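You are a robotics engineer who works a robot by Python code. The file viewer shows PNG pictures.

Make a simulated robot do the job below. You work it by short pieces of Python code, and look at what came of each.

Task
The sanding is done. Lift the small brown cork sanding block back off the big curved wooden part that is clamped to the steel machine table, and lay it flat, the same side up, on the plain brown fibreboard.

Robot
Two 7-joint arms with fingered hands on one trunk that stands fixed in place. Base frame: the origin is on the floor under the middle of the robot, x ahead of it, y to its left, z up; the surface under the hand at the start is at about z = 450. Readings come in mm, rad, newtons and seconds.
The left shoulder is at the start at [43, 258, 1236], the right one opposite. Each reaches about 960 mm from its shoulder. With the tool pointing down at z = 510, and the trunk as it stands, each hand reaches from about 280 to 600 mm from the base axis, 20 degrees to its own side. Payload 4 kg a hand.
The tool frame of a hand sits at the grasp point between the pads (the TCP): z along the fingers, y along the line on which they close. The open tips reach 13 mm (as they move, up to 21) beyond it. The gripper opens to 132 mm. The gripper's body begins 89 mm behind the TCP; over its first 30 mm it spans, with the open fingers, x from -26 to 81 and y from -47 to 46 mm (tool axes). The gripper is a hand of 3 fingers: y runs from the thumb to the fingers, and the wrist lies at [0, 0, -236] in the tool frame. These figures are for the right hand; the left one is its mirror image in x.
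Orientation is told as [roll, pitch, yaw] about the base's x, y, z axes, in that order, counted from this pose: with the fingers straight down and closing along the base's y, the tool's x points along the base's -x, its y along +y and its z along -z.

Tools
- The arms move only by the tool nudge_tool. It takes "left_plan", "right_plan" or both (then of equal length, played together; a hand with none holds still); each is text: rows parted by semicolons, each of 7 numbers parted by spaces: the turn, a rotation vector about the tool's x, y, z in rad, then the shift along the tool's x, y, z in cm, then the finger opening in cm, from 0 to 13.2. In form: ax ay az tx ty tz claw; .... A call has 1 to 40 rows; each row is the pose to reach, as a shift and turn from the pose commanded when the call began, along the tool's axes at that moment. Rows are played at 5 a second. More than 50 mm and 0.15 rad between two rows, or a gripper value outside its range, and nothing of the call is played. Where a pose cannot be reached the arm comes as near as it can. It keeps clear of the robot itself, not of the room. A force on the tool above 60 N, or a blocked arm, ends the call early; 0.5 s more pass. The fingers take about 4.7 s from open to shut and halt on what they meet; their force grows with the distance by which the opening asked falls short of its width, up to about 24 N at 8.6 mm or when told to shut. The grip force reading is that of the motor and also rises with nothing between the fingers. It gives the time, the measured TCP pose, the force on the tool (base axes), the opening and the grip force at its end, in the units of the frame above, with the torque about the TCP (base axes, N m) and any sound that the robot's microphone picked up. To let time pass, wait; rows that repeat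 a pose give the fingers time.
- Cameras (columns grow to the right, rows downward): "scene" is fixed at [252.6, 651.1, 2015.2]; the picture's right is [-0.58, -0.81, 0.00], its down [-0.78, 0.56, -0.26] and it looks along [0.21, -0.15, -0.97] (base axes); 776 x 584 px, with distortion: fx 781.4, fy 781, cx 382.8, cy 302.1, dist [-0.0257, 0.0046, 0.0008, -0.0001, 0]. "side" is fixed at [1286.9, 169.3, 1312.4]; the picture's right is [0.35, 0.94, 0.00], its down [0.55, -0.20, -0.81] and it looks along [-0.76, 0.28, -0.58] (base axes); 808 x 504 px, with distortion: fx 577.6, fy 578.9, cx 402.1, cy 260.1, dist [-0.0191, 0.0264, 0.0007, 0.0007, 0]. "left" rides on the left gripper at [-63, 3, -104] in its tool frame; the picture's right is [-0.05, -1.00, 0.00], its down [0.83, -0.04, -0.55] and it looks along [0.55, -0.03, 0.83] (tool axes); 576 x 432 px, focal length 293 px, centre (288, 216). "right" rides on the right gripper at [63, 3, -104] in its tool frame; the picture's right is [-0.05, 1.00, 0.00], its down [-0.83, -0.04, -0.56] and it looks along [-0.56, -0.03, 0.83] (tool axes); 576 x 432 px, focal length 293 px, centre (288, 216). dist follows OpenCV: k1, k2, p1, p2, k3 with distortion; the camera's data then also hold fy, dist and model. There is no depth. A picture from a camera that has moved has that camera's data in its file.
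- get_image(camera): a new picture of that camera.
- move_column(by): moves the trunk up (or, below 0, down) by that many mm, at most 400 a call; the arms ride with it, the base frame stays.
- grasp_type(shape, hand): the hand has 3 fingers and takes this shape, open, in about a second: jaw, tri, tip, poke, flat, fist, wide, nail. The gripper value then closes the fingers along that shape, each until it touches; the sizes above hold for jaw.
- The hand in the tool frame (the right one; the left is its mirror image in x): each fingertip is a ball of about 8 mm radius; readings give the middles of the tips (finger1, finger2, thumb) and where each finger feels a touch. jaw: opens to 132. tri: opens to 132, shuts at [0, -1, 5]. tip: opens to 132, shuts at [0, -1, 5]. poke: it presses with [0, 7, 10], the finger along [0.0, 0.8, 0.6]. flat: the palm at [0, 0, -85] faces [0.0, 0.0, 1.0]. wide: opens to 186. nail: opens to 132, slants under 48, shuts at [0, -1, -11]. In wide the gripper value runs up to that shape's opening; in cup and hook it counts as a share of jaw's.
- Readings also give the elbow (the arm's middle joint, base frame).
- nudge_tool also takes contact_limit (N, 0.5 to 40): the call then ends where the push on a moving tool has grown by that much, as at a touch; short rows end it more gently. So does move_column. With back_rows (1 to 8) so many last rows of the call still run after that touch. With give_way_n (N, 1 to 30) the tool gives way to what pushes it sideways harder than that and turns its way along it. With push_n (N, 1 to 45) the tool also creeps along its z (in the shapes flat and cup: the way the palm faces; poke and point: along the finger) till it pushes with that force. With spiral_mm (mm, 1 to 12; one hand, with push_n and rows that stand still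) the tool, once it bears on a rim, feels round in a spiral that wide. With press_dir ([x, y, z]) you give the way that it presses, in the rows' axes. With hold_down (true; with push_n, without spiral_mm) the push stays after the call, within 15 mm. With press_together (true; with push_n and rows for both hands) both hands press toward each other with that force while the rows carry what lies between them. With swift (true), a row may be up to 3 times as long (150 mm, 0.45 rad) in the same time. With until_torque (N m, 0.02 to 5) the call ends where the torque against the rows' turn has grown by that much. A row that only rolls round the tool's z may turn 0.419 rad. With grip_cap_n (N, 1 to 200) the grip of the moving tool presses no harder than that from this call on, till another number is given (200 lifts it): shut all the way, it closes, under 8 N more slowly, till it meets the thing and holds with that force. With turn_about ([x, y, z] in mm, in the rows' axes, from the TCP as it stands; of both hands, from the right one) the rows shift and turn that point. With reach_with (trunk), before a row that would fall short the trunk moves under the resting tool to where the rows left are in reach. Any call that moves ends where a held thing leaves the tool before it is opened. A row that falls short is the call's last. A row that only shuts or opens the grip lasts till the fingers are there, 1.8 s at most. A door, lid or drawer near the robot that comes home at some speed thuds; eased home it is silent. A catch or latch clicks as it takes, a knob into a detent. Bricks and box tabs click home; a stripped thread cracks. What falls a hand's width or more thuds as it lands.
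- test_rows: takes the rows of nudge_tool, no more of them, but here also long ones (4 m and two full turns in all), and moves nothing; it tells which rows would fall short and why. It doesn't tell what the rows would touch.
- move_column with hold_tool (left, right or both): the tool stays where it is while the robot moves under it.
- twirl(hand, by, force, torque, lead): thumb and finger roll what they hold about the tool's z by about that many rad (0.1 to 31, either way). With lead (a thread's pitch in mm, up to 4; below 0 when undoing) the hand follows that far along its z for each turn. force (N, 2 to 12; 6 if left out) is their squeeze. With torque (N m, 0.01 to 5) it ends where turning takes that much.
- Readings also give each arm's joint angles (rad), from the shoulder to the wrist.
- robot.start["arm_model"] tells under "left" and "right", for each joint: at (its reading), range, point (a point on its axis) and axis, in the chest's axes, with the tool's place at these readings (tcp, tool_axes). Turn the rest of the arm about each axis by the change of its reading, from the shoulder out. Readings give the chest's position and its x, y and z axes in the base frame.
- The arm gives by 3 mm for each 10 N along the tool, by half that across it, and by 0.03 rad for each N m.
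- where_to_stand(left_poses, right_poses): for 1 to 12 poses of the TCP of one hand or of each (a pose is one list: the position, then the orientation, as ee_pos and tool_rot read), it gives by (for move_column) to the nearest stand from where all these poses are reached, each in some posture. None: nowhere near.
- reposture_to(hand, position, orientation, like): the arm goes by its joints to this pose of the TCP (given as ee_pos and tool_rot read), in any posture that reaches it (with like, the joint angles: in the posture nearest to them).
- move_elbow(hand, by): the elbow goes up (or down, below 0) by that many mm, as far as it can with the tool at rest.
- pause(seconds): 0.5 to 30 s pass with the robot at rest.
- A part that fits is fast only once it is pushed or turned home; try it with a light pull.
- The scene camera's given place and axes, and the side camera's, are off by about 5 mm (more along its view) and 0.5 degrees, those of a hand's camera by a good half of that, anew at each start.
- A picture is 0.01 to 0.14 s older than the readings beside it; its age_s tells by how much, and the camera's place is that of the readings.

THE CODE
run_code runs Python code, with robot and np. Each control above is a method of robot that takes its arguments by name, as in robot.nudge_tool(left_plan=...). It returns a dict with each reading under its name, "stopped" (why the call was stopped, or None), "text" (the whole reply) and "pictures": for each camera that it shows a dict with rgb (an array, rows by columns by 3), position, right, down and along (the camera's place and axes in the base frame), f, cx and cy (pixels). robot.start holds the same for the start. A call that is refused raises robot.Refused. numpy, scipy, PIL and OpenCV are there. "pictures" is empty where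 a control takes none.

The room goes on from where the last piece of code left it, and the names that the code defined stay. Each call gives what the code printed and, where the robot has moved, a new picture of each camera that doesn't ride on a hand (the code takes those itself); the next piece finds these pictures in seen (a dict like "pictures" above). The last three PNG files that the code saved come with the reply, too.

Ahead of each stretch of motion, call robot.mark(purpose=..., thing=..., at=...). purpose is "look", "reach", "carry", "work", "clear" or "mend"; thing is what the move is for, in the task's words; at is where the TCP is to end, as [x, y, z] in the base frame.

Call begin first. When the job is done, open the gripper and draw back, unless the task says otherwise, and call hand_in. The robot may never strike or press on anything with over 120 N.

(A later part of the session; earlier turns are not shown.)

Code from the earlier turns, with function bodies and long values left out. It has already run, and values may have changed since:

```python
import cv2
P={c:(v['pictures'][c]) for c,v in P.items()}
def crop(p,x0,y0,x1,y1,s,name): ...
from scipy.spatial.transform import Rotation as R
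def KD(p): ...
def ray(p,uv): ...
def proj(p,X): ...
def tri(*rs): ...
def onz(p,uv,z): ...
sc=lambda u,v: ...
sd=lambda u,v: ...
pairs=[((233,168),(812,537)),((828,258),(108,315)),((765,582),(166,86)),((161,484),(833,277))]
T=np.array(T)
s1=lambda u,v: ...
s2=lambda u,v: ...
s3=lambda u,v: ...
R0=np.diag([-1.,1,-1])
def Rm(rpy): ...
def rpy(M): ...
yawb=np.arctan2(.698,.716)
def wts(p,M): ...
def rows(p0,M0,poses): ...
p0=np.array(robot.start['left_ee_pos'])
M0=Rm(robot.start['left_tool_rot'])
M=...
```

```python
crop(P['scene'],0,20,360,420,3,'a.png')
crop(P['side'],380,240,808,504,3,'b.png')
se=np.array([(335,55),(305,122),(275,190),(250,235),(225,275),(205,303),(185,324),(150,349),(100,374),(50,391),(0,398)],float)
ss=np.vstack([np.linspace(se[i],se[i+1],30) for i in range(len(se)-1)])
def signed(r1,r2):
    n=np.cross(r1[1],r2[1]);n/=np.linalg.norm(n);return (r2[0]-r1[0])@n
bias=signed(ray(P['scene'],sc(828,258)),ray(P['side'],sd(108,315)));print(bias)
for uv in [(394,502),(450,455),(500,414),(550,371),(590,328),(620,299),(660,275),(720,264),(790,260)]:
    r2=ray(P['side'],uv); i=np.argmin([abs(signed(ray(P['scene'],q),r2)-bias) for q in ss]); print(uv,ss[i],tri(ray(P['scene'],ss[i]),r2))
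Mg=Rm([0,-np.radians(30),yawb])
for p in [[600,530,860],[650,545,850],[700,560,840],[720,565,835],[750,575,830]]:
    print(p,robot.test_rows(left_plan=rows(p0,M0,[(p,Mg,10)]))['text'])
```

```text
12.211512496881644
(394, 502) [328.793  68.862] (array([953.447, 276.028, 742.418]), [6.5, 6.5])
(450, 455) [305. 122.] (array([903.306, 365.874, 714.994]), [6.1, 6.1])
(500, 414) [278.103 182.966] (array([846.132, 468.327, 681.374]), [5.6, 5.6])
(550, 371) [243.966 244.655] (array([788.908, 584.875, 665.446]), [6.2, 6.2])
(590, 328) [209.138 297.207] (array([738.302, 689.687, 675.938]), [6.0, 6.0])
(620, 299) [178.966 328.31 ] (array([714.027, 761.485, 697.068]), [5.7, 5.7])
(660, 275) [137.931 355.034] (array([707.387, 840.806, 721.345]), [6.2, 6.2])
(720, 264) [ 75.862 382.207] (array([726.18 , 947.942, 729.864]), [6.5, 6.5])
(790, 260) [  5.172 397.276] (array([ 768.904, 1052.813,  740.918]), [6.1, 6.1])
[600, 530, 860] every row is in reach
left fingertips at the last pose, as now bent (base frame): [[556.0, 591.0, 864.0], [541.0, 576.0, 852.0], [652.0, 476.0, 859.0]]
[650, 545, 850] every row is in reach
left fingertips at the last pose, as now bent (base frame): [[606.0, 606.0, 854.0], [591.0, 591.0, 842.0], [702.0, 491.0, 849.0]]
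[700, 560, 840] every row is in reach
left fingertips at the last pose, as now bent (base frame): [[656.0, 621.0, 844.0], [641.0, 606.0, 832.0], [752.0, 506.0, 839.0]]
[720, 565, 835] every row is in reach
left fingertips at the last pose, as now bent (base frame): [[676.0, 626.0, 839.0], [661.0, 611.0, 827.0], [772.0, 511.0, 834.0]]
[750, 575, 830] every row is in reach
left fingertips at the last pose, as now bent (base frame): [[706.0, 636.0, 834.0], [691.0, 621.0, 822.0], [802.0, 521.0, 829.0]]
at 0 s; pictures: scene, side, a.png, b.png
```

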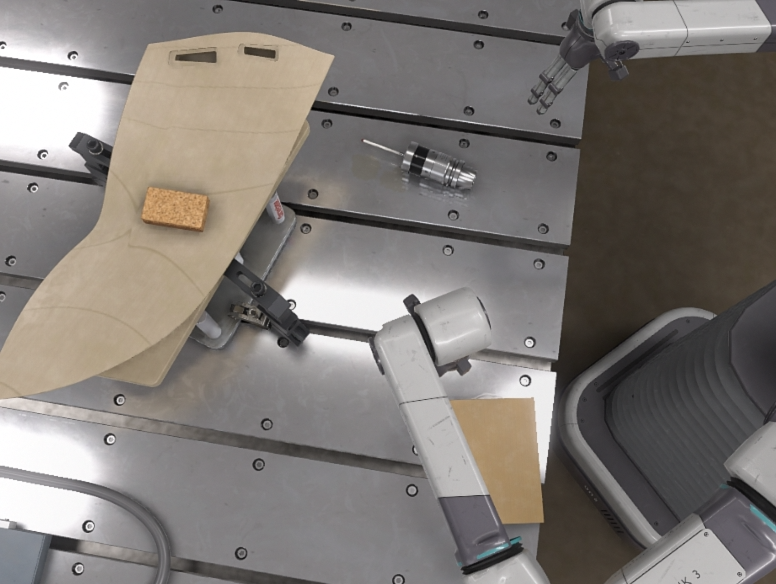

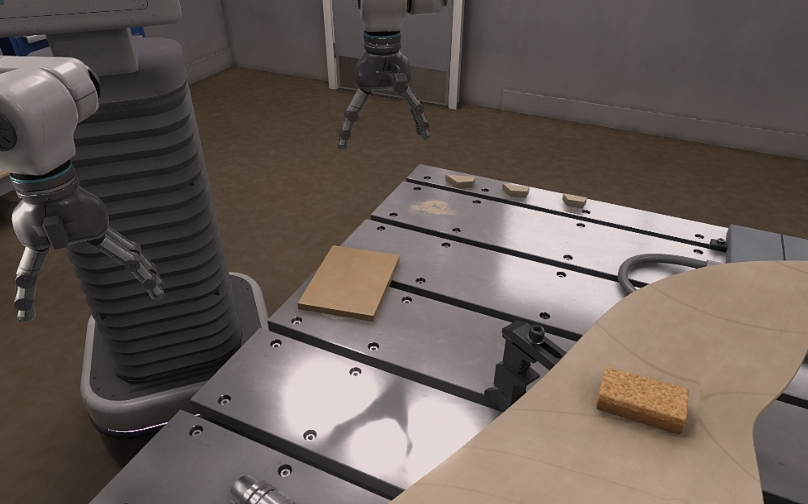

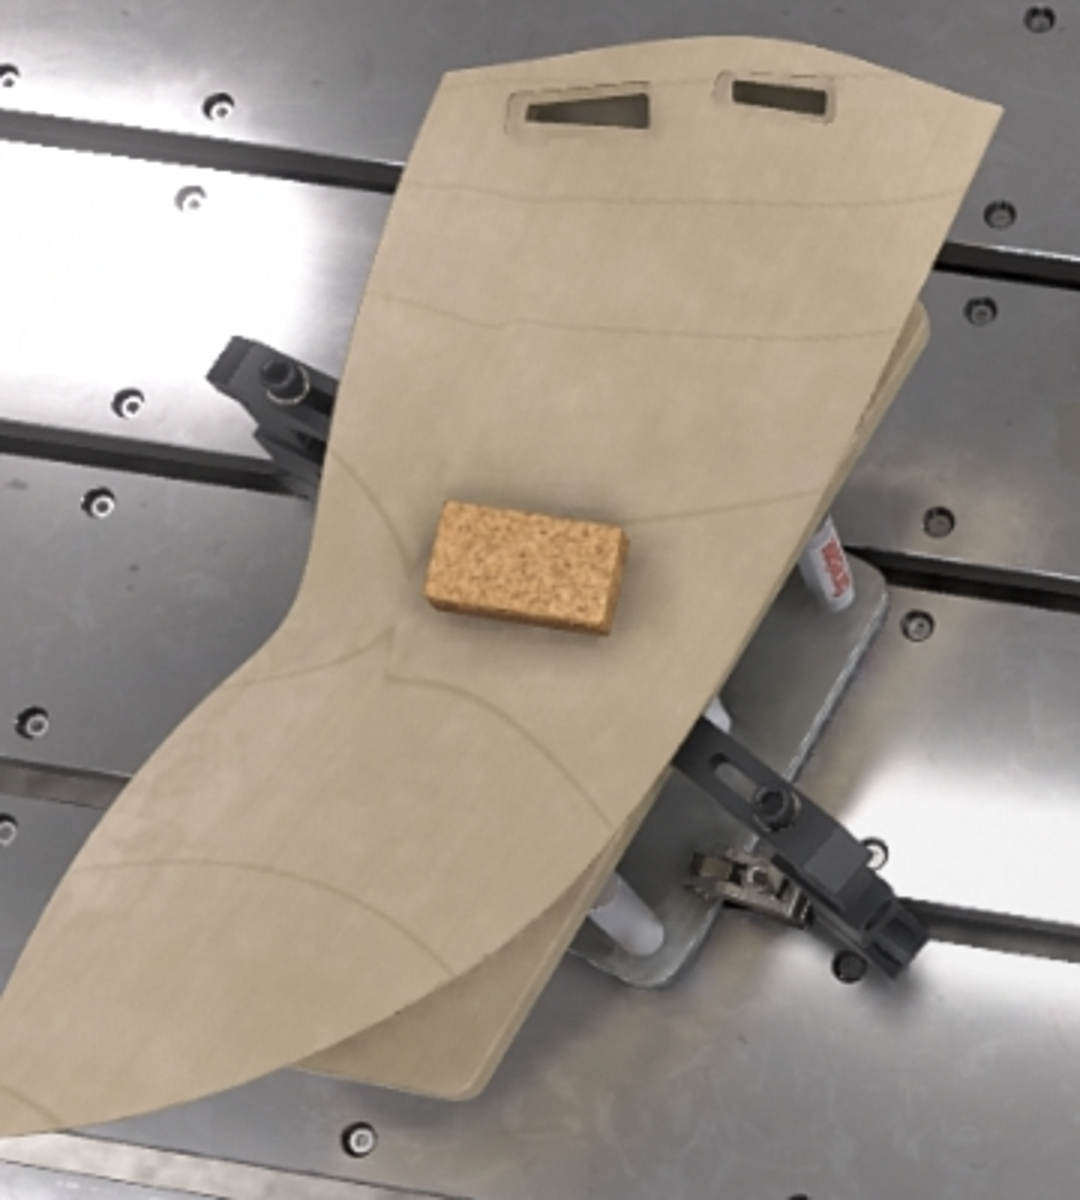

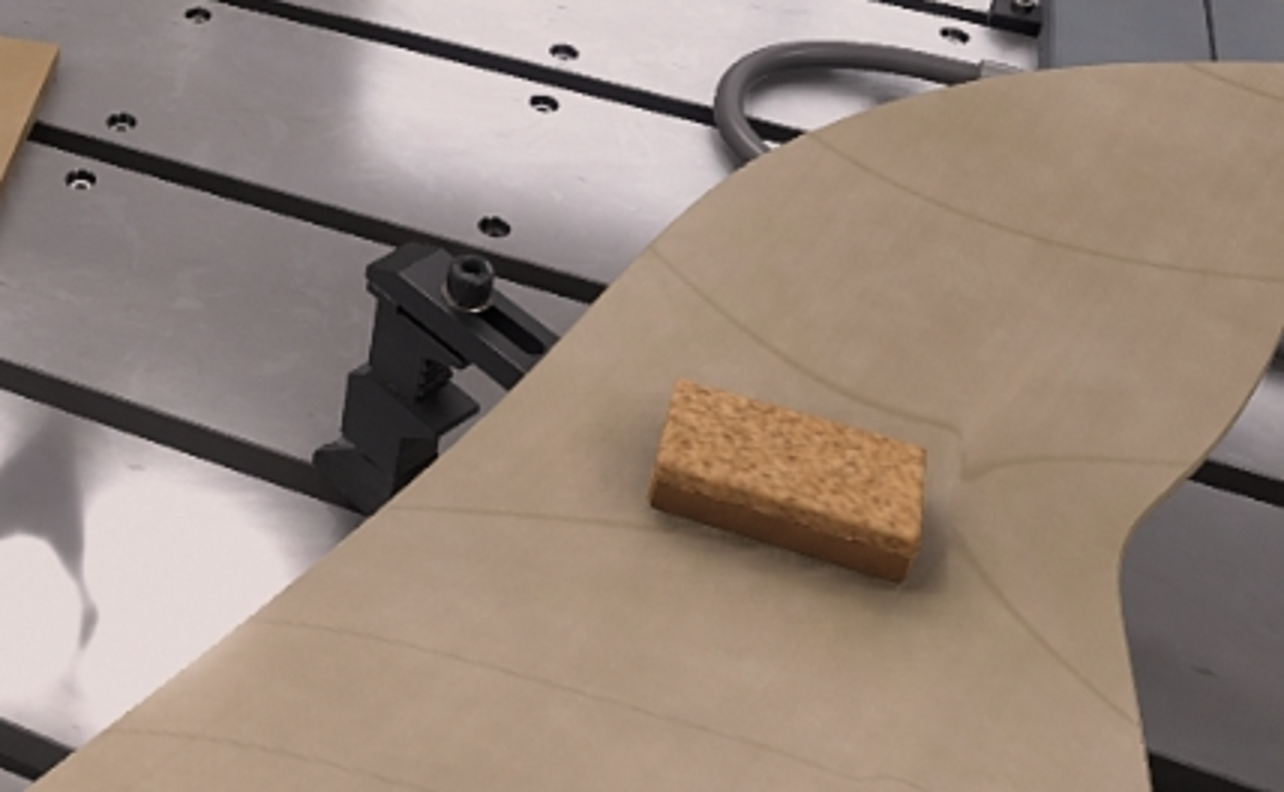

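```python
for yw in [-35,0,20,44,57,90]:
    M=Rm([0,-np.radians(30),np.radians(yw)])
    print(yw,wts([212,436,483],M),robot.test_rows(left_plan=rows(p0,M0,[([260,440,620],M,10),([212,436,483],M,10)]))['text'].split('\n')[0])
print('holder',onz(P['scene'],(475,180),480),onz(P['scene'],(365,140),480))
from scipy.spatial.transform import Slerp
def ease(s): return s*s*(3-2*s)
def line(pa,Ma,ga,pb,Mb,gb,n):
    sl=Slerp([0,1],R.from_matrix([Ma,Mb]));out=[]
    for i in range(1,n+1):
        s=ease(i/n);out.append((np.array(pa)*(1-s)+np.array(pb)*s,sl(s).as_matrix(),ga*(1-s)+gb*s))
    return out
p1=np.array([715.,555,835])
plan=rows(p0,M0,line(p0,M0,13.2,p1,Mg,10,15))
print(robot.test_rows(left_plan=plan)['text'])
```

```text
-35 -100.0 left hand would fall short: row 2 (row 2: joint 7 at its end (1 is at the shoulder); short by 104.0 mm and 0.0 rad; another posture of the arm reaches the last pose; with reach_with the robot looks for a place from which the rows are in reach)
0 0.0 every row is in reach
20 0.0 every row is in reach
44 0.0 left hand would fall short: row 1, 2 (row 1: joint 5 at its end (1 is at the shoulder); short by 52.0 mm and 0.175 rad; another posture of the arm reaches the last pose; with reach_with the robot looks for a place from which the rows are in reach)
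57 0.0 left hand would fall short: row 1 (row 1: joint 5 at its end (1 is at the shoulder); short by 44.0 mm and 0.157 rad; another posture of the arm reaches the last pose; with reach_with the robot looks for a place from which the rows are in reach)
90 0.0 every row is in reach
holder [692.948  91.567 480.   ] [906.083 227.131 480.   ]
left hand would fall short: row 13, 14, 15 (row 13: joint 1, 2 at its end (1 is at the shoulder); short by 4.0 mm and 0.0 rad; another posture of the arm reaches the last pose; with reach_with the robot looks for a place from which the rows are in reach)
left fingertips at the last pose, as now bent (base frame): [[671.0, 616.0, 839.0], [656.0, 601.0, 827.0], [767.0, 501.0, 834.0]]
at 0 s; pictures: scene, side
```

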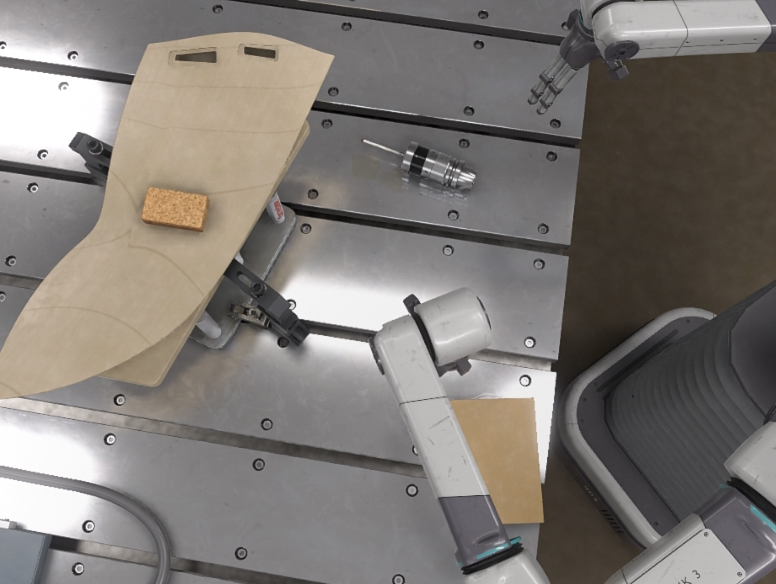

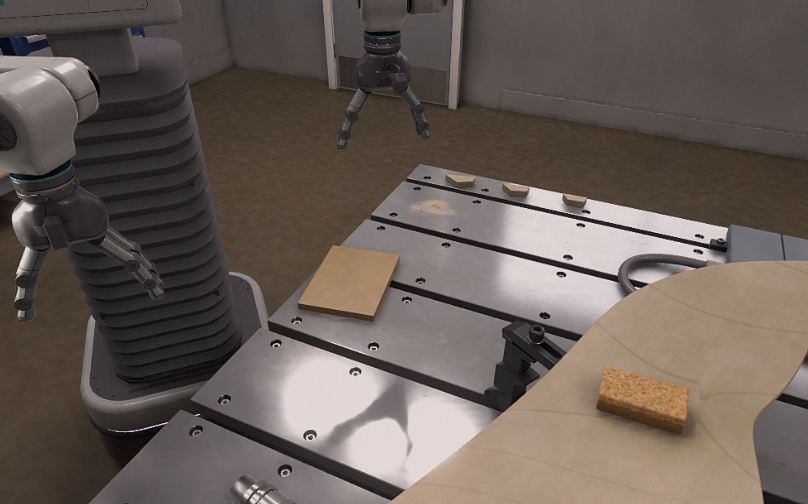

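```python
from scipy.optimize import least_squares
AM=robot.start['arm_model']['left'];qa=np.array(AM['at']);rng=np.array(AM['range']);PT=np.array(AM['point']);AX=np.array(AM['axis']);AX/=np.linalg.norm(AX,axis=1)[:,None]
def chest(r): return np.array(r['chest position']),np.array(r['chest axes']).T
def fk(q,ch,pts=False):
    Rr=np.eye(3);t=np.zeros(3);J=[]
    for i in range(7):
        J.append(ch[0]+ch[1]@(Rr@PT[i]+t))
        Ri=R.from_rotvec(AX[i]*(q[i]-qa[i])).as_matrix();t=t+Rr@(PT[i]-Ri@PT[i]);Rr=Rr@Ri
    p=ch[0]+ch[1]@(Rr@np.array(AM['tcp'])+t);M=ch[1]@Rr@np.array(AM['tool_axes']).T
    return (p,M,np.array(J)) if pts else (p,M)
def ik(p,M,ch,q0,w=0.5):
    def f(q):
        a,b=fk(q,ch);return np.r_[a-p,300*R.from_matrix(M.T@b).as_rotvec(),w*(q-q0)]
    s=least_squares(f,np.clip(q0,rng[:,0]+.03,rng[:,1]-.03),bounds=(rng[:,0]+.02,rng[:,1]-.02));return s.x,np.linalg.norm(s.fun[:6])
ch0=chest(robot.start);print(fk(qa,ch0,True))
for j3 in [0.5,0,-.5,-1,-1.5,-2,1,1.5]:
    q0=np.array([1.0,.6,j3,1.2,-1.5,1.2,-1])
    def f(q):
        a,b=fk(q,ch0);return np.r_[a-p1,300*R.from_matrix(Mg.T@b).as_rotvec(),100*(q[2]-j3)]
    s=least_squares(f,q0,bounds=(rng[:,0],rng[:,1]));q=s.x
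    path=np.array([fk(qa+(q-qa)*u,ch0)[0] for u in np.linspace(0,1,11)]);d=(p1-p0)/np.linalg.norm(p1-p0)
    print(j3,q,round(s.cost,2),'elbow',fk(q,ch0,True)[2][3],'dev',np.linalg.norm(np.cross(path-p0,d),axis=1).max().round(),path[5])
```

```text
(array([375.055, 467.787, 896.138]), array([[-1.   , -0.   ,  0.002],
       [-0.   ,  1.   ,  0.002],
       [-0.002,  0.002, -1.   ]]), array([[  43.713,  184.295, 1235.129],
       [  43.723,  257.895, 1235.074],
       [  27.99 ,  356.251, 1213.975],
       [  22.276,  589.938, 1160.188],
       [ 144.679,  591.111, 1146.116],
       [ 374.568,  467.185, 1132.447],
       [ 374.609,  467.369, 1077.45 ]]))
0.5 [ 0.708  0.553  0.046  1.058 -2.862  1.254 -1.113] 1541.16 elbow [ 234.358  437.442 1016.578] dev 112.0 [516.226 620.192 854.197]
0 [ 0.785  0.588 -0.12   0.996 -2.862  1.253 -1.003] 110.17 elbow [ 248.142  443.184 1034.571] dev 108.0 [517.372 613.329 838.551]
-0.5 [ 0.911  0.721 -0.5    0.93  -2.638  1.191 -0.843] 0.0 elbow [ 255.122  470.605 1072.632] dev 87.0 [518.218 579.546 815.846]
-1 [ 1.121  0.833 -1.     0.883 -2.331  1.082 -0.71 ] 0.0 elbow [ 264.167  491.3   1119.956] dev 84.0 [516.845 529.002 790.007]
-1.5 [ 1.36   0.863 -1.5    0.852 -2.047  0.963 -0.624] 0.0 elbow [ 277.324  495.538 1162.371] dev 123.0 [510.61  471.129 762.308]
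-2 [ 1.589  0.824 -2.     0.834 -1.741  0.829 -0.575] 0.0 elbow [ 293.64   487.577 1201.582] dev 189.0 [495.327 399.315 732.278]
1 [ 0.646  0.503  0.204  1.109 -2.862  1.248 -1.23 ] 4662.57 elbow [223.237 427.137 999.595] dev 119.0 [515.381 627.051 868.102]
1.5 [ 0.602  0.44   0.355  1.148 -2.862  1.231 -1.357] 9514.41 elbow [215.431 412.404 984.154] dev 129.0 [515.085 635.027 881.322]
at 0 s; pictures: none, as the robot has not moved
```

```python
def ik3(p,M,ch,j3,q0):
    def f(q):
        a,b=fk(q,ch);return np.r_[a-p,300*R.from_matrix(M.T@b).as_rotvec(),100*(q[2]-j3)]
    s=least_squares(f,q0,bounds=(rng[:,0],rng[:,1]));return s.x,s.cost
for pz in [810,835]:
  for j3 in [-.6,-.8,-1.]:
    q,cst=ik3(np.array([715,560,pz]),Mg,ch0,j3,np.array([1,.8,j3,.9,-2.4,1.1,-.7]))
    path=np.array([fk(qa+(q-qa)*u,ch0)[0] for u in np.linspace(0,1,9)])
    print(pz,j3,q,round(cst,2));print(path.T.round())
```

```text
810 -0.6 [ 0.939  0.725 -0.6    0.851 -2.582  1.11  -0.827] 0.0
[[375. 411. 445. 480. 518. 562. 610. 662. 715.]
 [468. 512. 545. 567. 577. 578. 572. 565. 560.]
 [896. 875. 850. 823. 798. 781. 774. 783. 810.]]
810 -0.8 [ 1.016  0.77  -0.8    0.831 -2.456  1.069 -0.773] 0.0
[[375. 409. 443. 478. 517. 561. 610. 662. 715.]
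 [468. 506. 533. 550. 556. 556. 553. 553. 560.]
 [896. 871. 842. 813. 787. 770. 765. 777. 810.]]
810 -1.0 [ 1.1    0.802 -1.     0.814 -2.334  1.026 -0.728] 0.0
[[375. 408. 440. 476. 515. 560. 609. 661. 715.]
 [468. 500. 521. 532. 534. 533. 534. 542. 560.]
 [896. 867. 835. 802. 775. 758. 755. 771. 810.]]
835 -0.6 [ 0.952  0.753 -0.6    0.906 -2.567  1.163 -0.822] 0.0
[[375. 411. 444. 480. 519. 563. 611. 663. 715.]
 [468. 509. 541. 562. 572. 573. 569. 563. 560.]
 [896. 877. 855. 832. 811. 797. 794. 806. 835.]]
835 -0.8 [ 1.034  0.801 -0.8    0.887 -2.443  1.12  -0.768] 0.0
[[375. 409. 443. 479. 518. 563. 612. 663. 715.]
 [468. 503. 529. 545. 552. 553. 551. 553. 560.]
 [896. 873. 848. 822. 800. 787. 786. 801. 835.]]
835 -1.0 [ 1.122  0.834 -1.     0.87  -2.325  1.075 -0.723] 0.0
[[375. 408. 441. 477. 517. 562. 611. 663. 715.]
 [468. 497. 517. 528. 531. 531. 533. 541. 560.]
 [896. 870. 841. 813. 790. 776. 777. 795. 835.]]
at 0 s; pictures: none, as the robot has not moved
```

```python
def line2(pa,pb,n,yf,tf,ga=13.2,gb=10):
    out=[]
    for i in range(1,n+1):
        s=ease(i/n);out.append((np.array(pa)*(1-s)+np.array(pb)*s,Rm([0,-np.radians(30)*tf(i/n),yawb*yf(i/n)]),ga*(1-s)+gb*s))
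    return out
late=lambda u:ease(np.clip((u-.35)/.65,0,1)); early=lambda u:ease(np.clip(u/.65,0,1))
for pb in [[715,555,835],[715,530,815],[700,560,800]]:
 for nm,yf,tf in [('same',ease,ease),('late both',late,late),('late yaw',late,ease),('late tilt',ease,late),('early',early,early)]:
    L=line2(p0,pb,16,yf,tf)
    r=robot.test_rows(left_plan=rows(p0,M0,L+[([750,575,830],Mg,10),([750,450,830],Mg,10)]));print(pb,nm,r['text'].split('\n')[0][:150])
print(r.keys())
```

```text
[715, 555, 835] same left hand would fall short: row 14, 15, 16, 17, 18 (row 14: joint 1, 2 at its end (1 is at the shoulder); short by 5.0 mm and 0.017 rad; another postu
[715, 555, 835] late both left hand would fall short: row 14, 15, 16, 17, 18 (row 14: joint 1, 2 at its end (1 is at the shoulder); short by 4.0 mm and 0.017 rad; another postu
[715, 555, 835] late yaw left hand would fall short: row 15, 16, 17, 18 (row 15: joint 1, 2 at its end (1 is at the shoulder); short by 13.0 mm and 0.052 rad; another posture 
[715, 555, 835] late tilt left hand would fall short: row 14, 15, 16, 17, 18 (row 14: joint 1, 2 at its end (1 is at the shoulder); short by 7.0 mm and 0.017 rad; another postu
[715, 555, 835] early left hand would fall short: row 14, 15, 16, 17, 18 (row 14: joint 1, 2 at its end (1 is at the shoulder); short by 6.0 mm and 0.0 rad; another posture
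[715, 530, 815] same left hand would fall short: row 14, 15, 16, 17, 18 (row 14: joint 1, 2 at its end (1 is at the shoulder); short by 17.0 mm and 0.035 rad; another post
[715, 530, 815] late both left hand would fall short: row 14, 15, 16, 17, 18 (row 14: joint 1, 2 at its end (1 is at the shoulder); short by 16.0 mm and 0.087 rad; another post
[715, 530, 815] late yaw left hand would fall short: row 14, 15, 16, 17, 18 (row 14: joint 1, 2 at its end (1 is at the shoulder); short by 14.0 mm and 0.07 rad; another postu
[715, 530, 815] late tilt left hand would fall short: row 13, 14, 15, 16, 17, 18 (row 13: joint 1, 2 at its end (1 is at the shoulder); short by 4.0 mm and 0.017 rad; another p
[715, 530, 815] early left hand would fall short: row 13, 14, 15, 16, 17, 18 (row 13: joint 1, 2 at its end (1 is at the shoulder); short by 3.0 mm and 0.0 rad; another pos
[700, 560, 800] same left hand would fall short: row 14, 15, 16, 17, 18 (row 14: joint 1, 2 at its end (1 is at the shoulder); short by 19.0 mm and 0.052 rad; another post
[700, 560, 800] late both left hand would fall short: row 14, 15, 16, 17, 18 (row 14: joint 1, 2 at its end (1 is at the shoulder); short by 18.0 mm and 0.105 rad; another post
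[700, 560, 800] late yaw left hand would fall short: row 14, 15, 16, 17, 18 (row 14: joint 1, 2 at its end (1 is at the shoulder); short by 15.0 mm and 0.07 rad; another postu
[700, 560, 800] late tilt left hand would fall short: row 13, 14, 15, 16, 17, 18 (row 13: joint 1, 2 at its end (1 is at the shoulder); short by 5.0 mm and 0.017 rad; another p
[700, 560, 800] early left hand would fall short: row 13, 14, 15, 16, 17, 18 (row 13: joint 1, 2 at its end (1 is at the shoulder); short by 5.0 mm and 0.0 rad; another pos
dict_keys(['stopped', 'text', 'left hand would fall short', 'left fingertips at the last pose, as now bent (base frame)', 'pictures'])
at 0 s; pictures: scene, side
```

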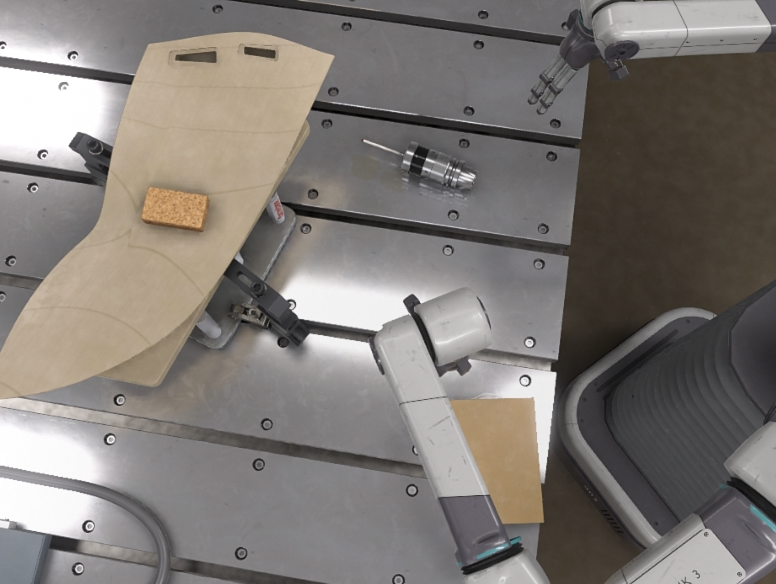

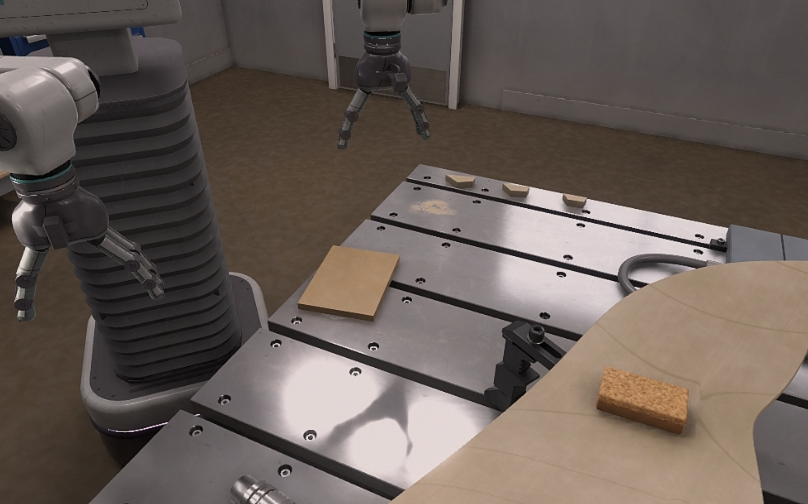

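```python
p1=np.array([730.,565,815])
q1,cst=ik3(p1,Mg,ch0,-.7,np.array([1,.8,-.7,.9,-2.4,1.1,-.7]));print(q1,cst)
print(np.array([fk(qa+(q1-qa)*u,ch0)[0] for u in np.linspace(0,1,9)]).T.round())
robot.mark(purpose='reach',thing='cork sanding block',at=[900,646,706])
r=robot.reposture_to(hand='left',position=p1.tolist(),orientation=rpy(Mg).tolist(),like=q1.tolist());print(r['text'])
L1=robot.get_image(camera='left')['pictures']['left'];crop(L1,0,0,576,432,2,'a.png')
```

```text
[ 1.034  0.704 -0.7    0.735 -2.527  1.067 -0.848] 1.0609480355021336e-25
[[375. 413. 448. 485. 525. 571. 622. 676. 730.]
 [468. 513. 547. 567. 575. 574. 569. 564. 565.]
 [896. 873. 844. 815. 788. 770. 766. 779. 815.]]
time_s: 4.7
left_ee_pos: [728.7, 564.3, 814.4]
left_tool_rot: [-0.004, -0.519, 0.775]
left_contact_force: [-0.3, -0.5, 0.8]
left_moment: [0.0, -0.01, 0.0]
left_gripper_width: 132.1
left_grasp_force: 0.1
left_shape: jaw
left_fingertips: [[-11.9, 73.7, 4.9], [11.6, 73.9, 5.8], [-0.2, -74.3, 3.6]]
left_joint angles: [1.028, 0.73, -0.724, 0.78, -2.501, 1.079, -0.826]
left_elbow: [271.0, 469.8, 1095.1]
right_ee_pos: [635.8, 0.4, 856.6]
right_tool_rot: [-0.001, 0.002, 0.0]
right_contact_force: [0.1, 0.6, 0.0]
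right_moment: [-0.02, 0.01, 0.02]
right_gripper_width: 131.8
right_grasp_force: 0.0
right_shape: jaw
right_fingertips: [[12.0, 74.4, 5.5], [-11.7, 74.9, 5.3], [-0.2, -74.3, 3.9]]
right_joint angles: [1.241, 0.122, -1.307, 1.208, 1.098, -1.599, -0.552]
right_elbow: [357.2, -272.1, 1100.8]
trunk travel left (down, up): [-266.0, 196.0]
chest position: [10.0, 1.7, 1238.8]
chest axes: [[0.9946, -0.0002, -0.1042], [0.0, 1.0, -0.0018], [0.1042, 0.0018, 0.9946]]
at 5 s; pictures: scene, side, a.png
```

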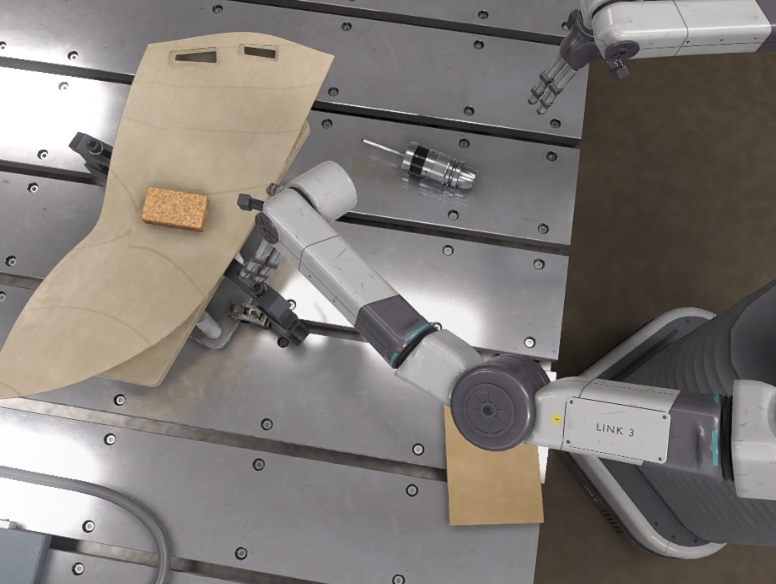

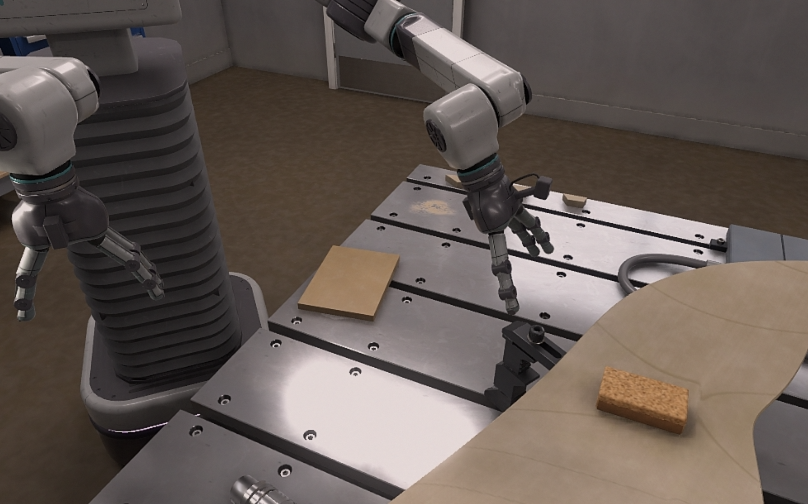

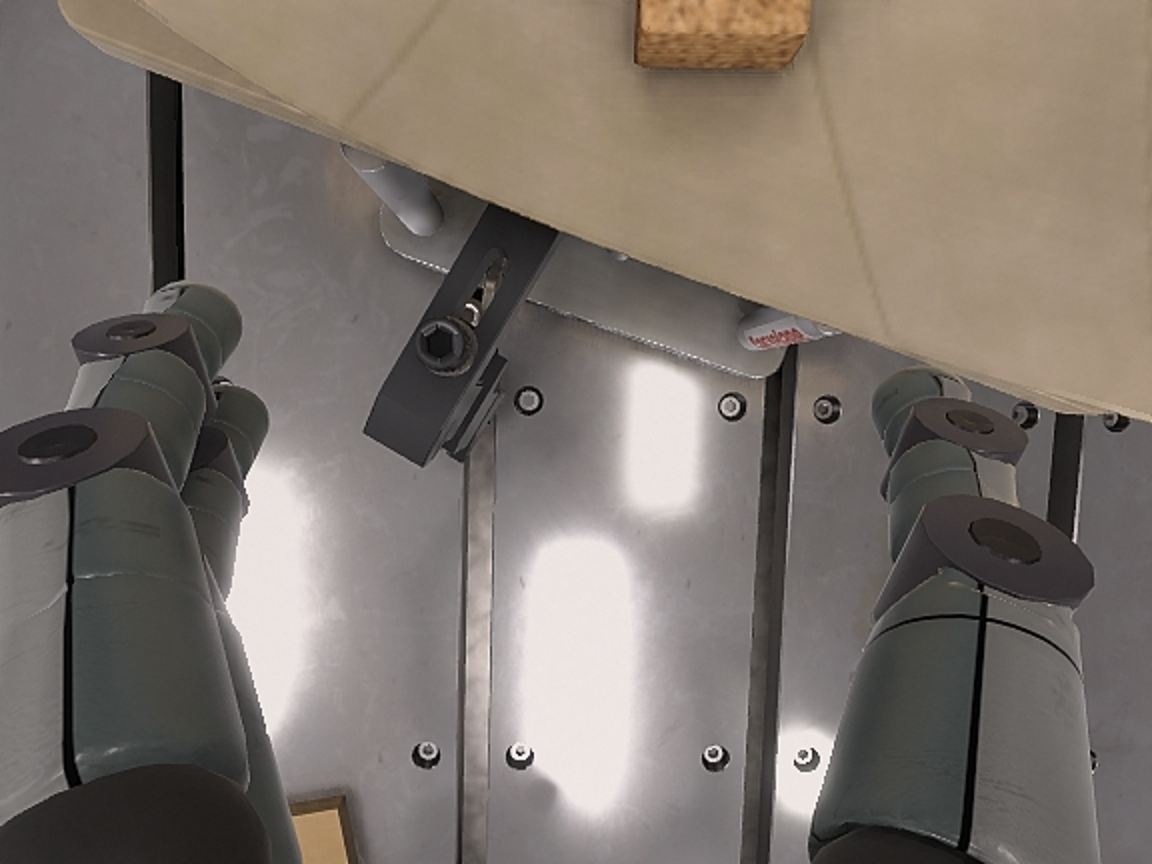

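```python
S1=dict(seen)
r=robot.move_column(by=-260,hold_tool='left');print(r['text'])
L2=robot.get_image(camera='left')['pictures']['left']
```

```text
time_s: 9.2
left_ee_pos: [728.4, 566.0, 817.2]
left_tool_rot: [-0.005, -0.519, 0.775]
left_contact_force: [0.4, 0.3, 0.8]
left_moment: [-0.04, 0.01, 0.0]
left_gripper_width: 132.1
left_grasp_force: 0.1
left_shape: jaw
left_fingertips: [[-11.9, 73.7, 4.9], [11.6, 73.9, 5.8], [-0.2, -74.3, 3.6]]
left_joint angles: [1.527, 1.166, -0.457, 1.532, -2.269, 1.772, -0.792]
left_elbow: [311.4, 564.2, 859.8]
right_ee_pos: [635.7, 0.6, 598.3]
right_tool_rot: [-0.003, 0.0, 0.0]
right_contact_force: [-1.5, 0.3, -0.6]
right_moment: [0.01, -0.02, 0.04]
right_gripper_width: 131.8
right_grasp_force: 0.1
right_shape: jaw
right_fingertips: [[12.0, 74.4, 5.5], [-11.7, 74.9, 5.3], [-0.2, -74.3, 3.9]]
right_joint angles: [1.337, 0.185, -1.0, 1.812, 0.846, -2.023, -0.346]
right_elbow: [433.0, -294.6, 694.7]
trunk travel left (down, up): [-6.0, 456.0]
chest position: [145.1, 2.4, 934.2]
chest axes: [[0.8612, -0.001, -0.5082], [0.0, 1.0, -0.002], [0.5082, 0.0017, 0.8612]]
at 9 s; pictures: scene, side
```

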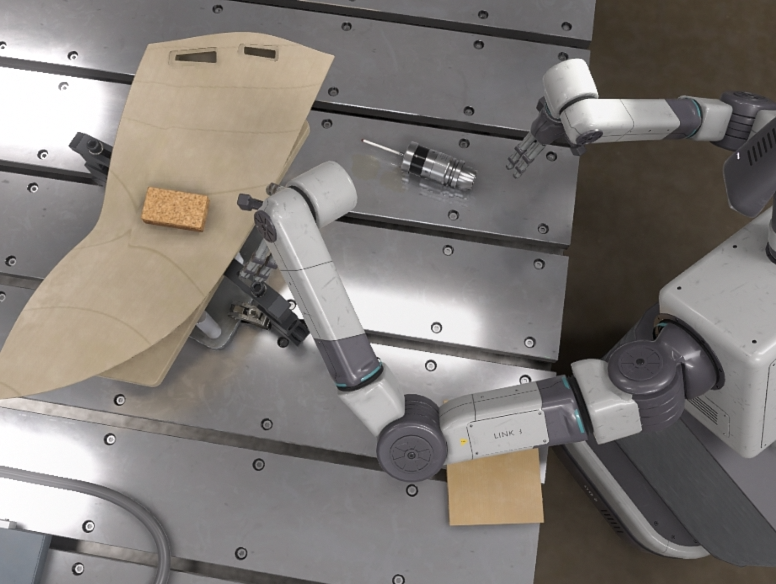

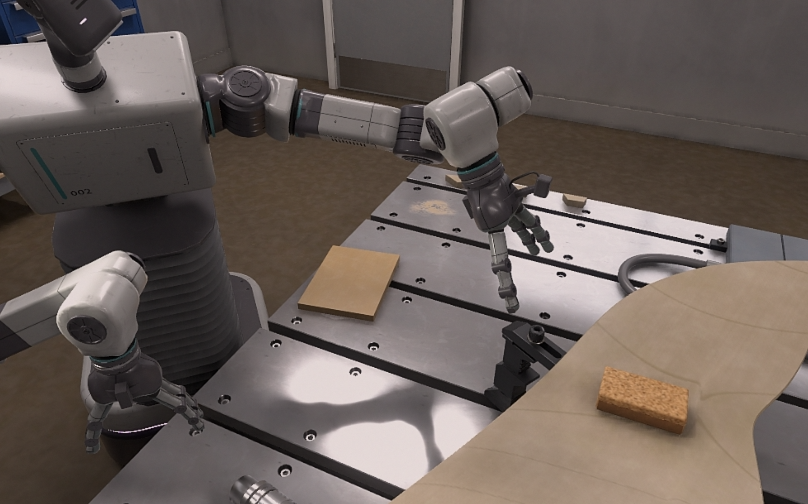

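```python
ch1=chest(r);pc=np.array(r['left_ee_pos']);Mc=Rm(r['left_tool_rot'])
print(proj(L1,T)*2)
print(onz(L1,(636/2,34/2),714),onz(L1,(809/2,34/2),716))
e=np.array([np.cos(yawb),np.sin(yawb),0])
for t in [25,28,30,33]:
  for off in [0,-8,-15]:
    M=Rm([0,-np.radians(t),yawb]);g=np.array([903,649,707])+off*e;pre=g+[0,0,55]-15*e
    L=line(pc,Mc,13.2,pre,M,10,9)+line(pre,M,10,g,M,9,5)
    q,err=ik(g,M,ch1,np.array([1.7,.6,-.8,.5,-2.4,1.1,-.8]))
    print(t,off,q,round(err,1),robot.test_rows(left_plan=rows(pc,Mc,L))['text'].split('\n')[0])
```

```text
[[ 856.829 -278.281]
 [ 835.076   50.819]
 [ 665.43    49.703]
 [ 682.442 -282.982]]
[837.935 643.304 714.   ] [883.368 600.334 716.   ]
25 0 [ 2.045  0.573 -0.379  0.126 -2.842  1.196 -1.306] 10.7 left hand would fall short: row 10, 11, 12, 13, 14 (row 10: joint 5 at its end (1 is at the shoulder); short by 6.0 mm and 0.0 rad; no clear posture reaches the last pose from here; it does with the tool turned by [0.367, -0.367, 0.0] rad about the base axes; with reach_with the robot looks for a place from which the rows are in reach)
25 -8 [ 2.047  0.57  -0.383  0.126 -2.842  1.211 -1.301] 4.5 left hand would fall short: row 13, 14 (row 13: joint 4, 5 at its end (1 is at the shoulder); short by 15.0 mm and 0.0 rad; another posture of the arm reaches the last pose; with reach_with the robot looks for a place from which the rows are in reach)
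25 -15 [ 2.064  0.584 -0.708  0.124 -2.533  1.213 -1.28 ] 0.0 every row is in reach
28 0 [ 2.041  0.569 -0.397  0.126 -2.842  1.159 -1.292] 2.2 left hand would fall short: row 14 (row 14: joint 5 at its end (1 is at the shoulder); short by 7.0 mm and 0.0 rad; another posture of the arm reaches the last pose; with reach_with the robot looks for a place from which the rows are in reach)
28 -8 [ 1.998  0.645 -0.789  0.276 -2.454  1.211 -1.215] 0.0 every row is in reach
28 -15 [ 1.948  0.696 -0.801  0.407 -2.427  1.256 -1.164] 0.0 every row is in reach
30 0 [ 2.001  0.637 -0.789  0.257 -2.468  1.166 -1.216] 0.0 every row is in reach
30 -8 [ 1.942  0.698 -0.805  0.412 -2.437  1.221 -1.155] 0.0 every row is in reach
30 -15 [ 1.906  0.735 -0.81   0.504 -2.422  1.253 -1.117] 0.0 every row is in reach
33 0 [ 1.92   0.714 -0.814  0.449 -2.448  1.179 -1.128] 0.0 every row is in reach
33 -8 [ 1.884  0.752 -0.818  0.546 -2.434  1.212 -1.086] 0.0 every row is in reach
33 -15 [ 1.858  0.781 -0.82   0.618 -2.425  1.236 -1.055] 0.0 every row is in reach
at 9 s; pictures: scene, side
```

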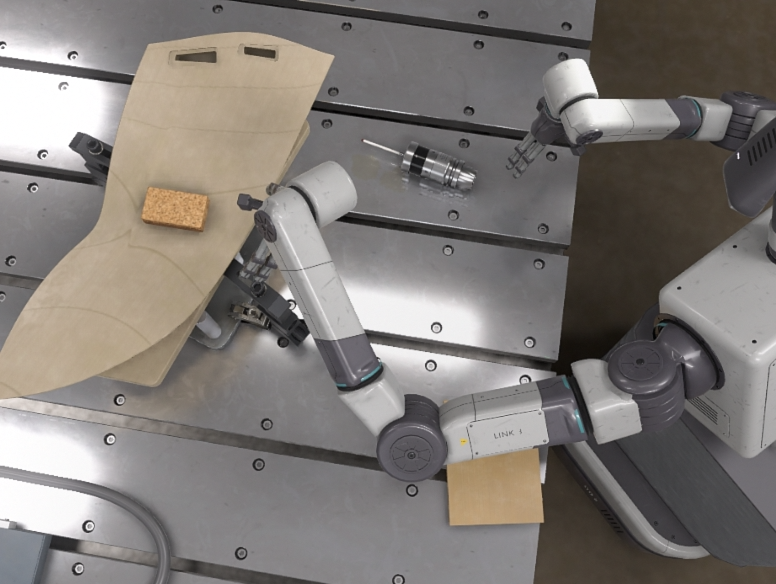

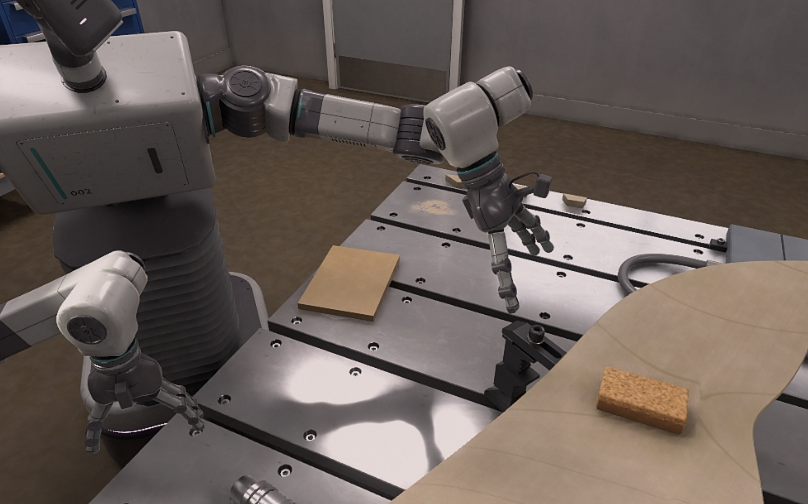

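```python
cb=np.array([899.,659,716]);pre=np.array([*(cb-30*e)[:2],757])
plan=rows(pc,Mc,line(pc,Mc,13.2,pre,Mg,9.5,9));tr=robot.test_rows(left_plan=plan)['text'];print(tr)
if tr.startswith('every'):
    robot.mark(purpose='reach',thing='cork sanding block',at=[892,652,708])
    r=robot.nudge_tool(left_plan=plan);print(r['text'])
    L3=robot.get_image(camera='left')['pictures']['left'];crop(L3,0,0,576,432,2,'a.png')
```

```text
every row is in reach
left fingertips at the last pose, as now bent (base frame): [[837.0, 699.0, 757.0], [822.0, 685.0, 745.0], [933.0, 585.0, 751.0]]
time_s: 11.4
left_ee_pos: [878.9, 637.8, 753.9]
left_tool_rot: [0.004, -0.528, 0.769]
left_contact_force: [0.1, -0.3, -0.2]
left_moment: [-0.02, -0.03, 0.02]
left_gripper_width: 95.9
left_grasp_force: 0.1
left_shape: jaw
left_fingertips: [[-11.7, 52.8, 5.7], [11.6, 53.0, 6.3], [0.1, -56.4, 5.1]]
left_joint angles: [1.878, 0.785, -0.661, 0.688, -2.522, 1.41, -1.107]
left_elbow: [428.9, 485.3, 885.3]
right_ee_pos: [635.5, 0.1, 594.9]
right_tool_rot: [-0.003, 0.002, 0.0]
right_contact_force: [-0.4, 0.5, -0.3]
right_moment: [-0.02, -0.02, -0.02]
right_gripper_width: 131.8
right_grasp_force: 0.0
right_shape: jaw
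right_fingertips: [[12.0, 74.4, 5.5], [-11.7, 74.9, 5.3], [-0.2, -74.3, 3.9]]
right_joint angles: [1.333, 0.185, -1.002, 1.81, 0.846, -2.021, -0.346]
right_elbow: [433.0, -294.6, 694.7]
left joints allow a turn about the tool's z of: [1.92, -4.189]
trunk travel left (down, up): [-6.0, 456.0]
chest position: [145.6, 2.3, 934.3]
chest axes: [[0.8611, -0.001, -0.5084], [0.0, 1.0, -0.0019], [0.5084, 0.0017, 0.8611]]
at 11 s; pictures: scene, side, a.png
```

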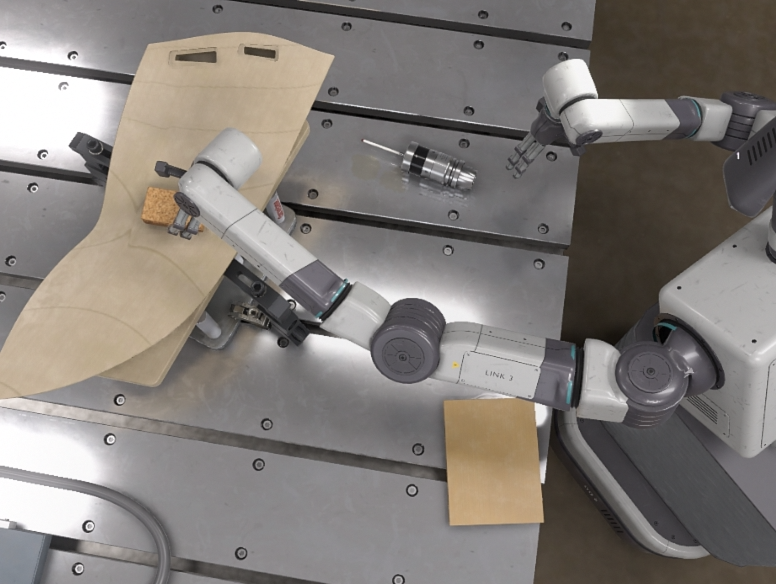

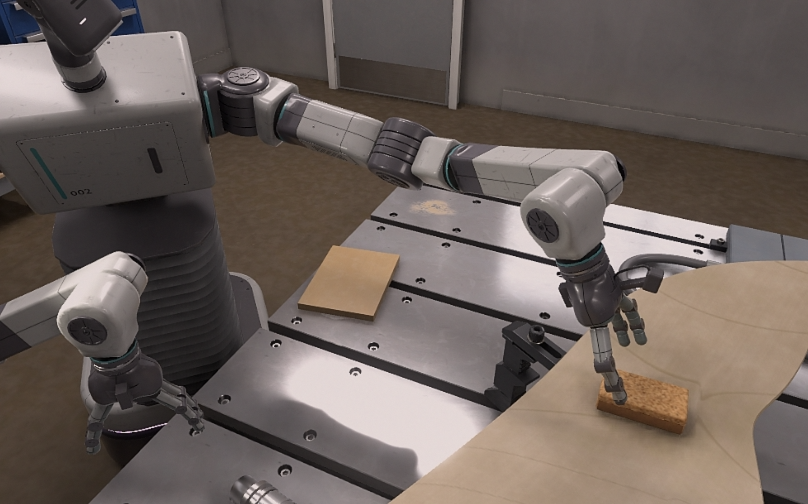

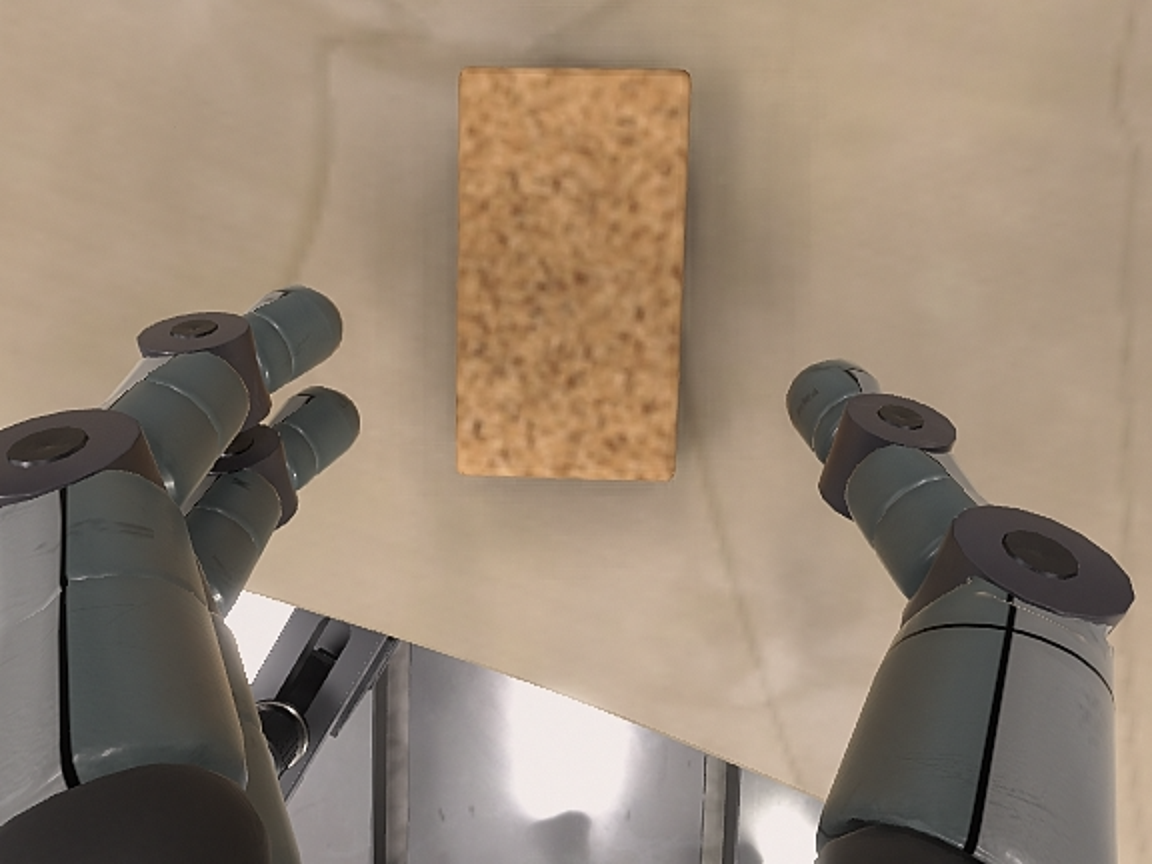

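```python
h=lambda u,v:(u/2-.5,v/2-.5)
C3=[h(691,69),h(675,481),h(456,476),h(459,67)]
for a,b in [(h(809,34),C3[1]),(h(636,34),C3[2])]: print(tri(ray(L1,a),ray(L3,b)))
T3=[]
for (a,b),c3 in zip(pairs,C3):
    X,er=tri(ray(P['side'],sd(*b)),ray(L3,c3));T3.append(X);print(X,er,tri(ray(P['scene'],sc(*a)),ray(L3,c3)))
T3=np.array(T3);print([np.linalg.norm(T3[i]-T3[(i+1)%4]).round(1) for i in range(4)],T3.mean(0),np.linalg.svd(T3-T3.mean(0))[2])
for z in [710,713,716]:
    Q=np.array([onz(L3,c,z) for c in C3]);d=Q[0]+Q[3]-Q[1]-Q[2];print(z,Q.mean(0),[np.linalg.norm(Q[i]-Q[(i+1)%4]).round(1) for i in range(4)],np.arctan2(d[1],d[0]))
K,D=KD(L3);ok,rv,tv=cv2.solvePnP(np.array([[55,-30,0],[-55,-30,0],[-55,30,0],[55,30,0.]]),np.array(C3),K,D)
Mc3=np.array([L3['right'],L3['down'],L3['along']]).T;print(L3['position']+Mc3@tv[:,0]);print(Mc3@R.from_rotvec(rv[:,0]).as_matrix())
crop(L1,305,0,425,50,8,'a.png');crop(L2,305,0,425,50,8,'b.png');crop(L3,215,20,365,255,4,'c.png')
```

```text
(array([884.291, 601.587, 714.103]), [0.6, 0.6])
(array([839.677, 645.124, 710.331]), [0.1, 0.1])
[963.091 680.343 710.629] [2.0, 2.0] (array([920.944, 661.653, 791.044]), [1.3, 1.3])
[883.942 600.776 709.3  ] [0.3, 0.3] (array([887.624, 590.756, 697.61 ]), [7.8, 7.8])
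[838.809 645.65  704.656] [0.5, 0.5] (array([839.339, 635.919, 711.702]), [9.3, 9.3])
[918.225 725.789 706.973] [1.4, 1.4] (array([905.803, 705.138, 744.294]), [4.6, 4.6])
[np.float64(112.2), np.float64(63.8), np.float64(112.8), np.float64(64.0)] [901.017 663.14  707.889] [[-0.703 -0.711 -0.016]
 [-0.709  0.702 -0.065]
 [-0.058  0.034  0.998]]
710 [901.662 663.575 710.   ] [np.float64(114.3), np.float64(62.7), np.float64(112.5), np.float64(63.7)] 0.7930236425609042
713 [901.231 663.158 713.   ] [np.float64(112.3), np.float64(61.6), np.float64(110.5), np.float64(62.5)] 0.7930236425609047
716 [900.8   662.742 716.   ] [np.float64(110.2), np.float64(60.4), np.float64(108.5), np.float64(61.4)] 0.7930236425609042
[900.694 662.976 715.973]
[[ 0.701 -0.713 -0.027]
 [ 0.713  0.7    0.034]
 [-0.006 -0.043  0.999]]
at 11 s; pictures: a.png, b.png, c.png
```

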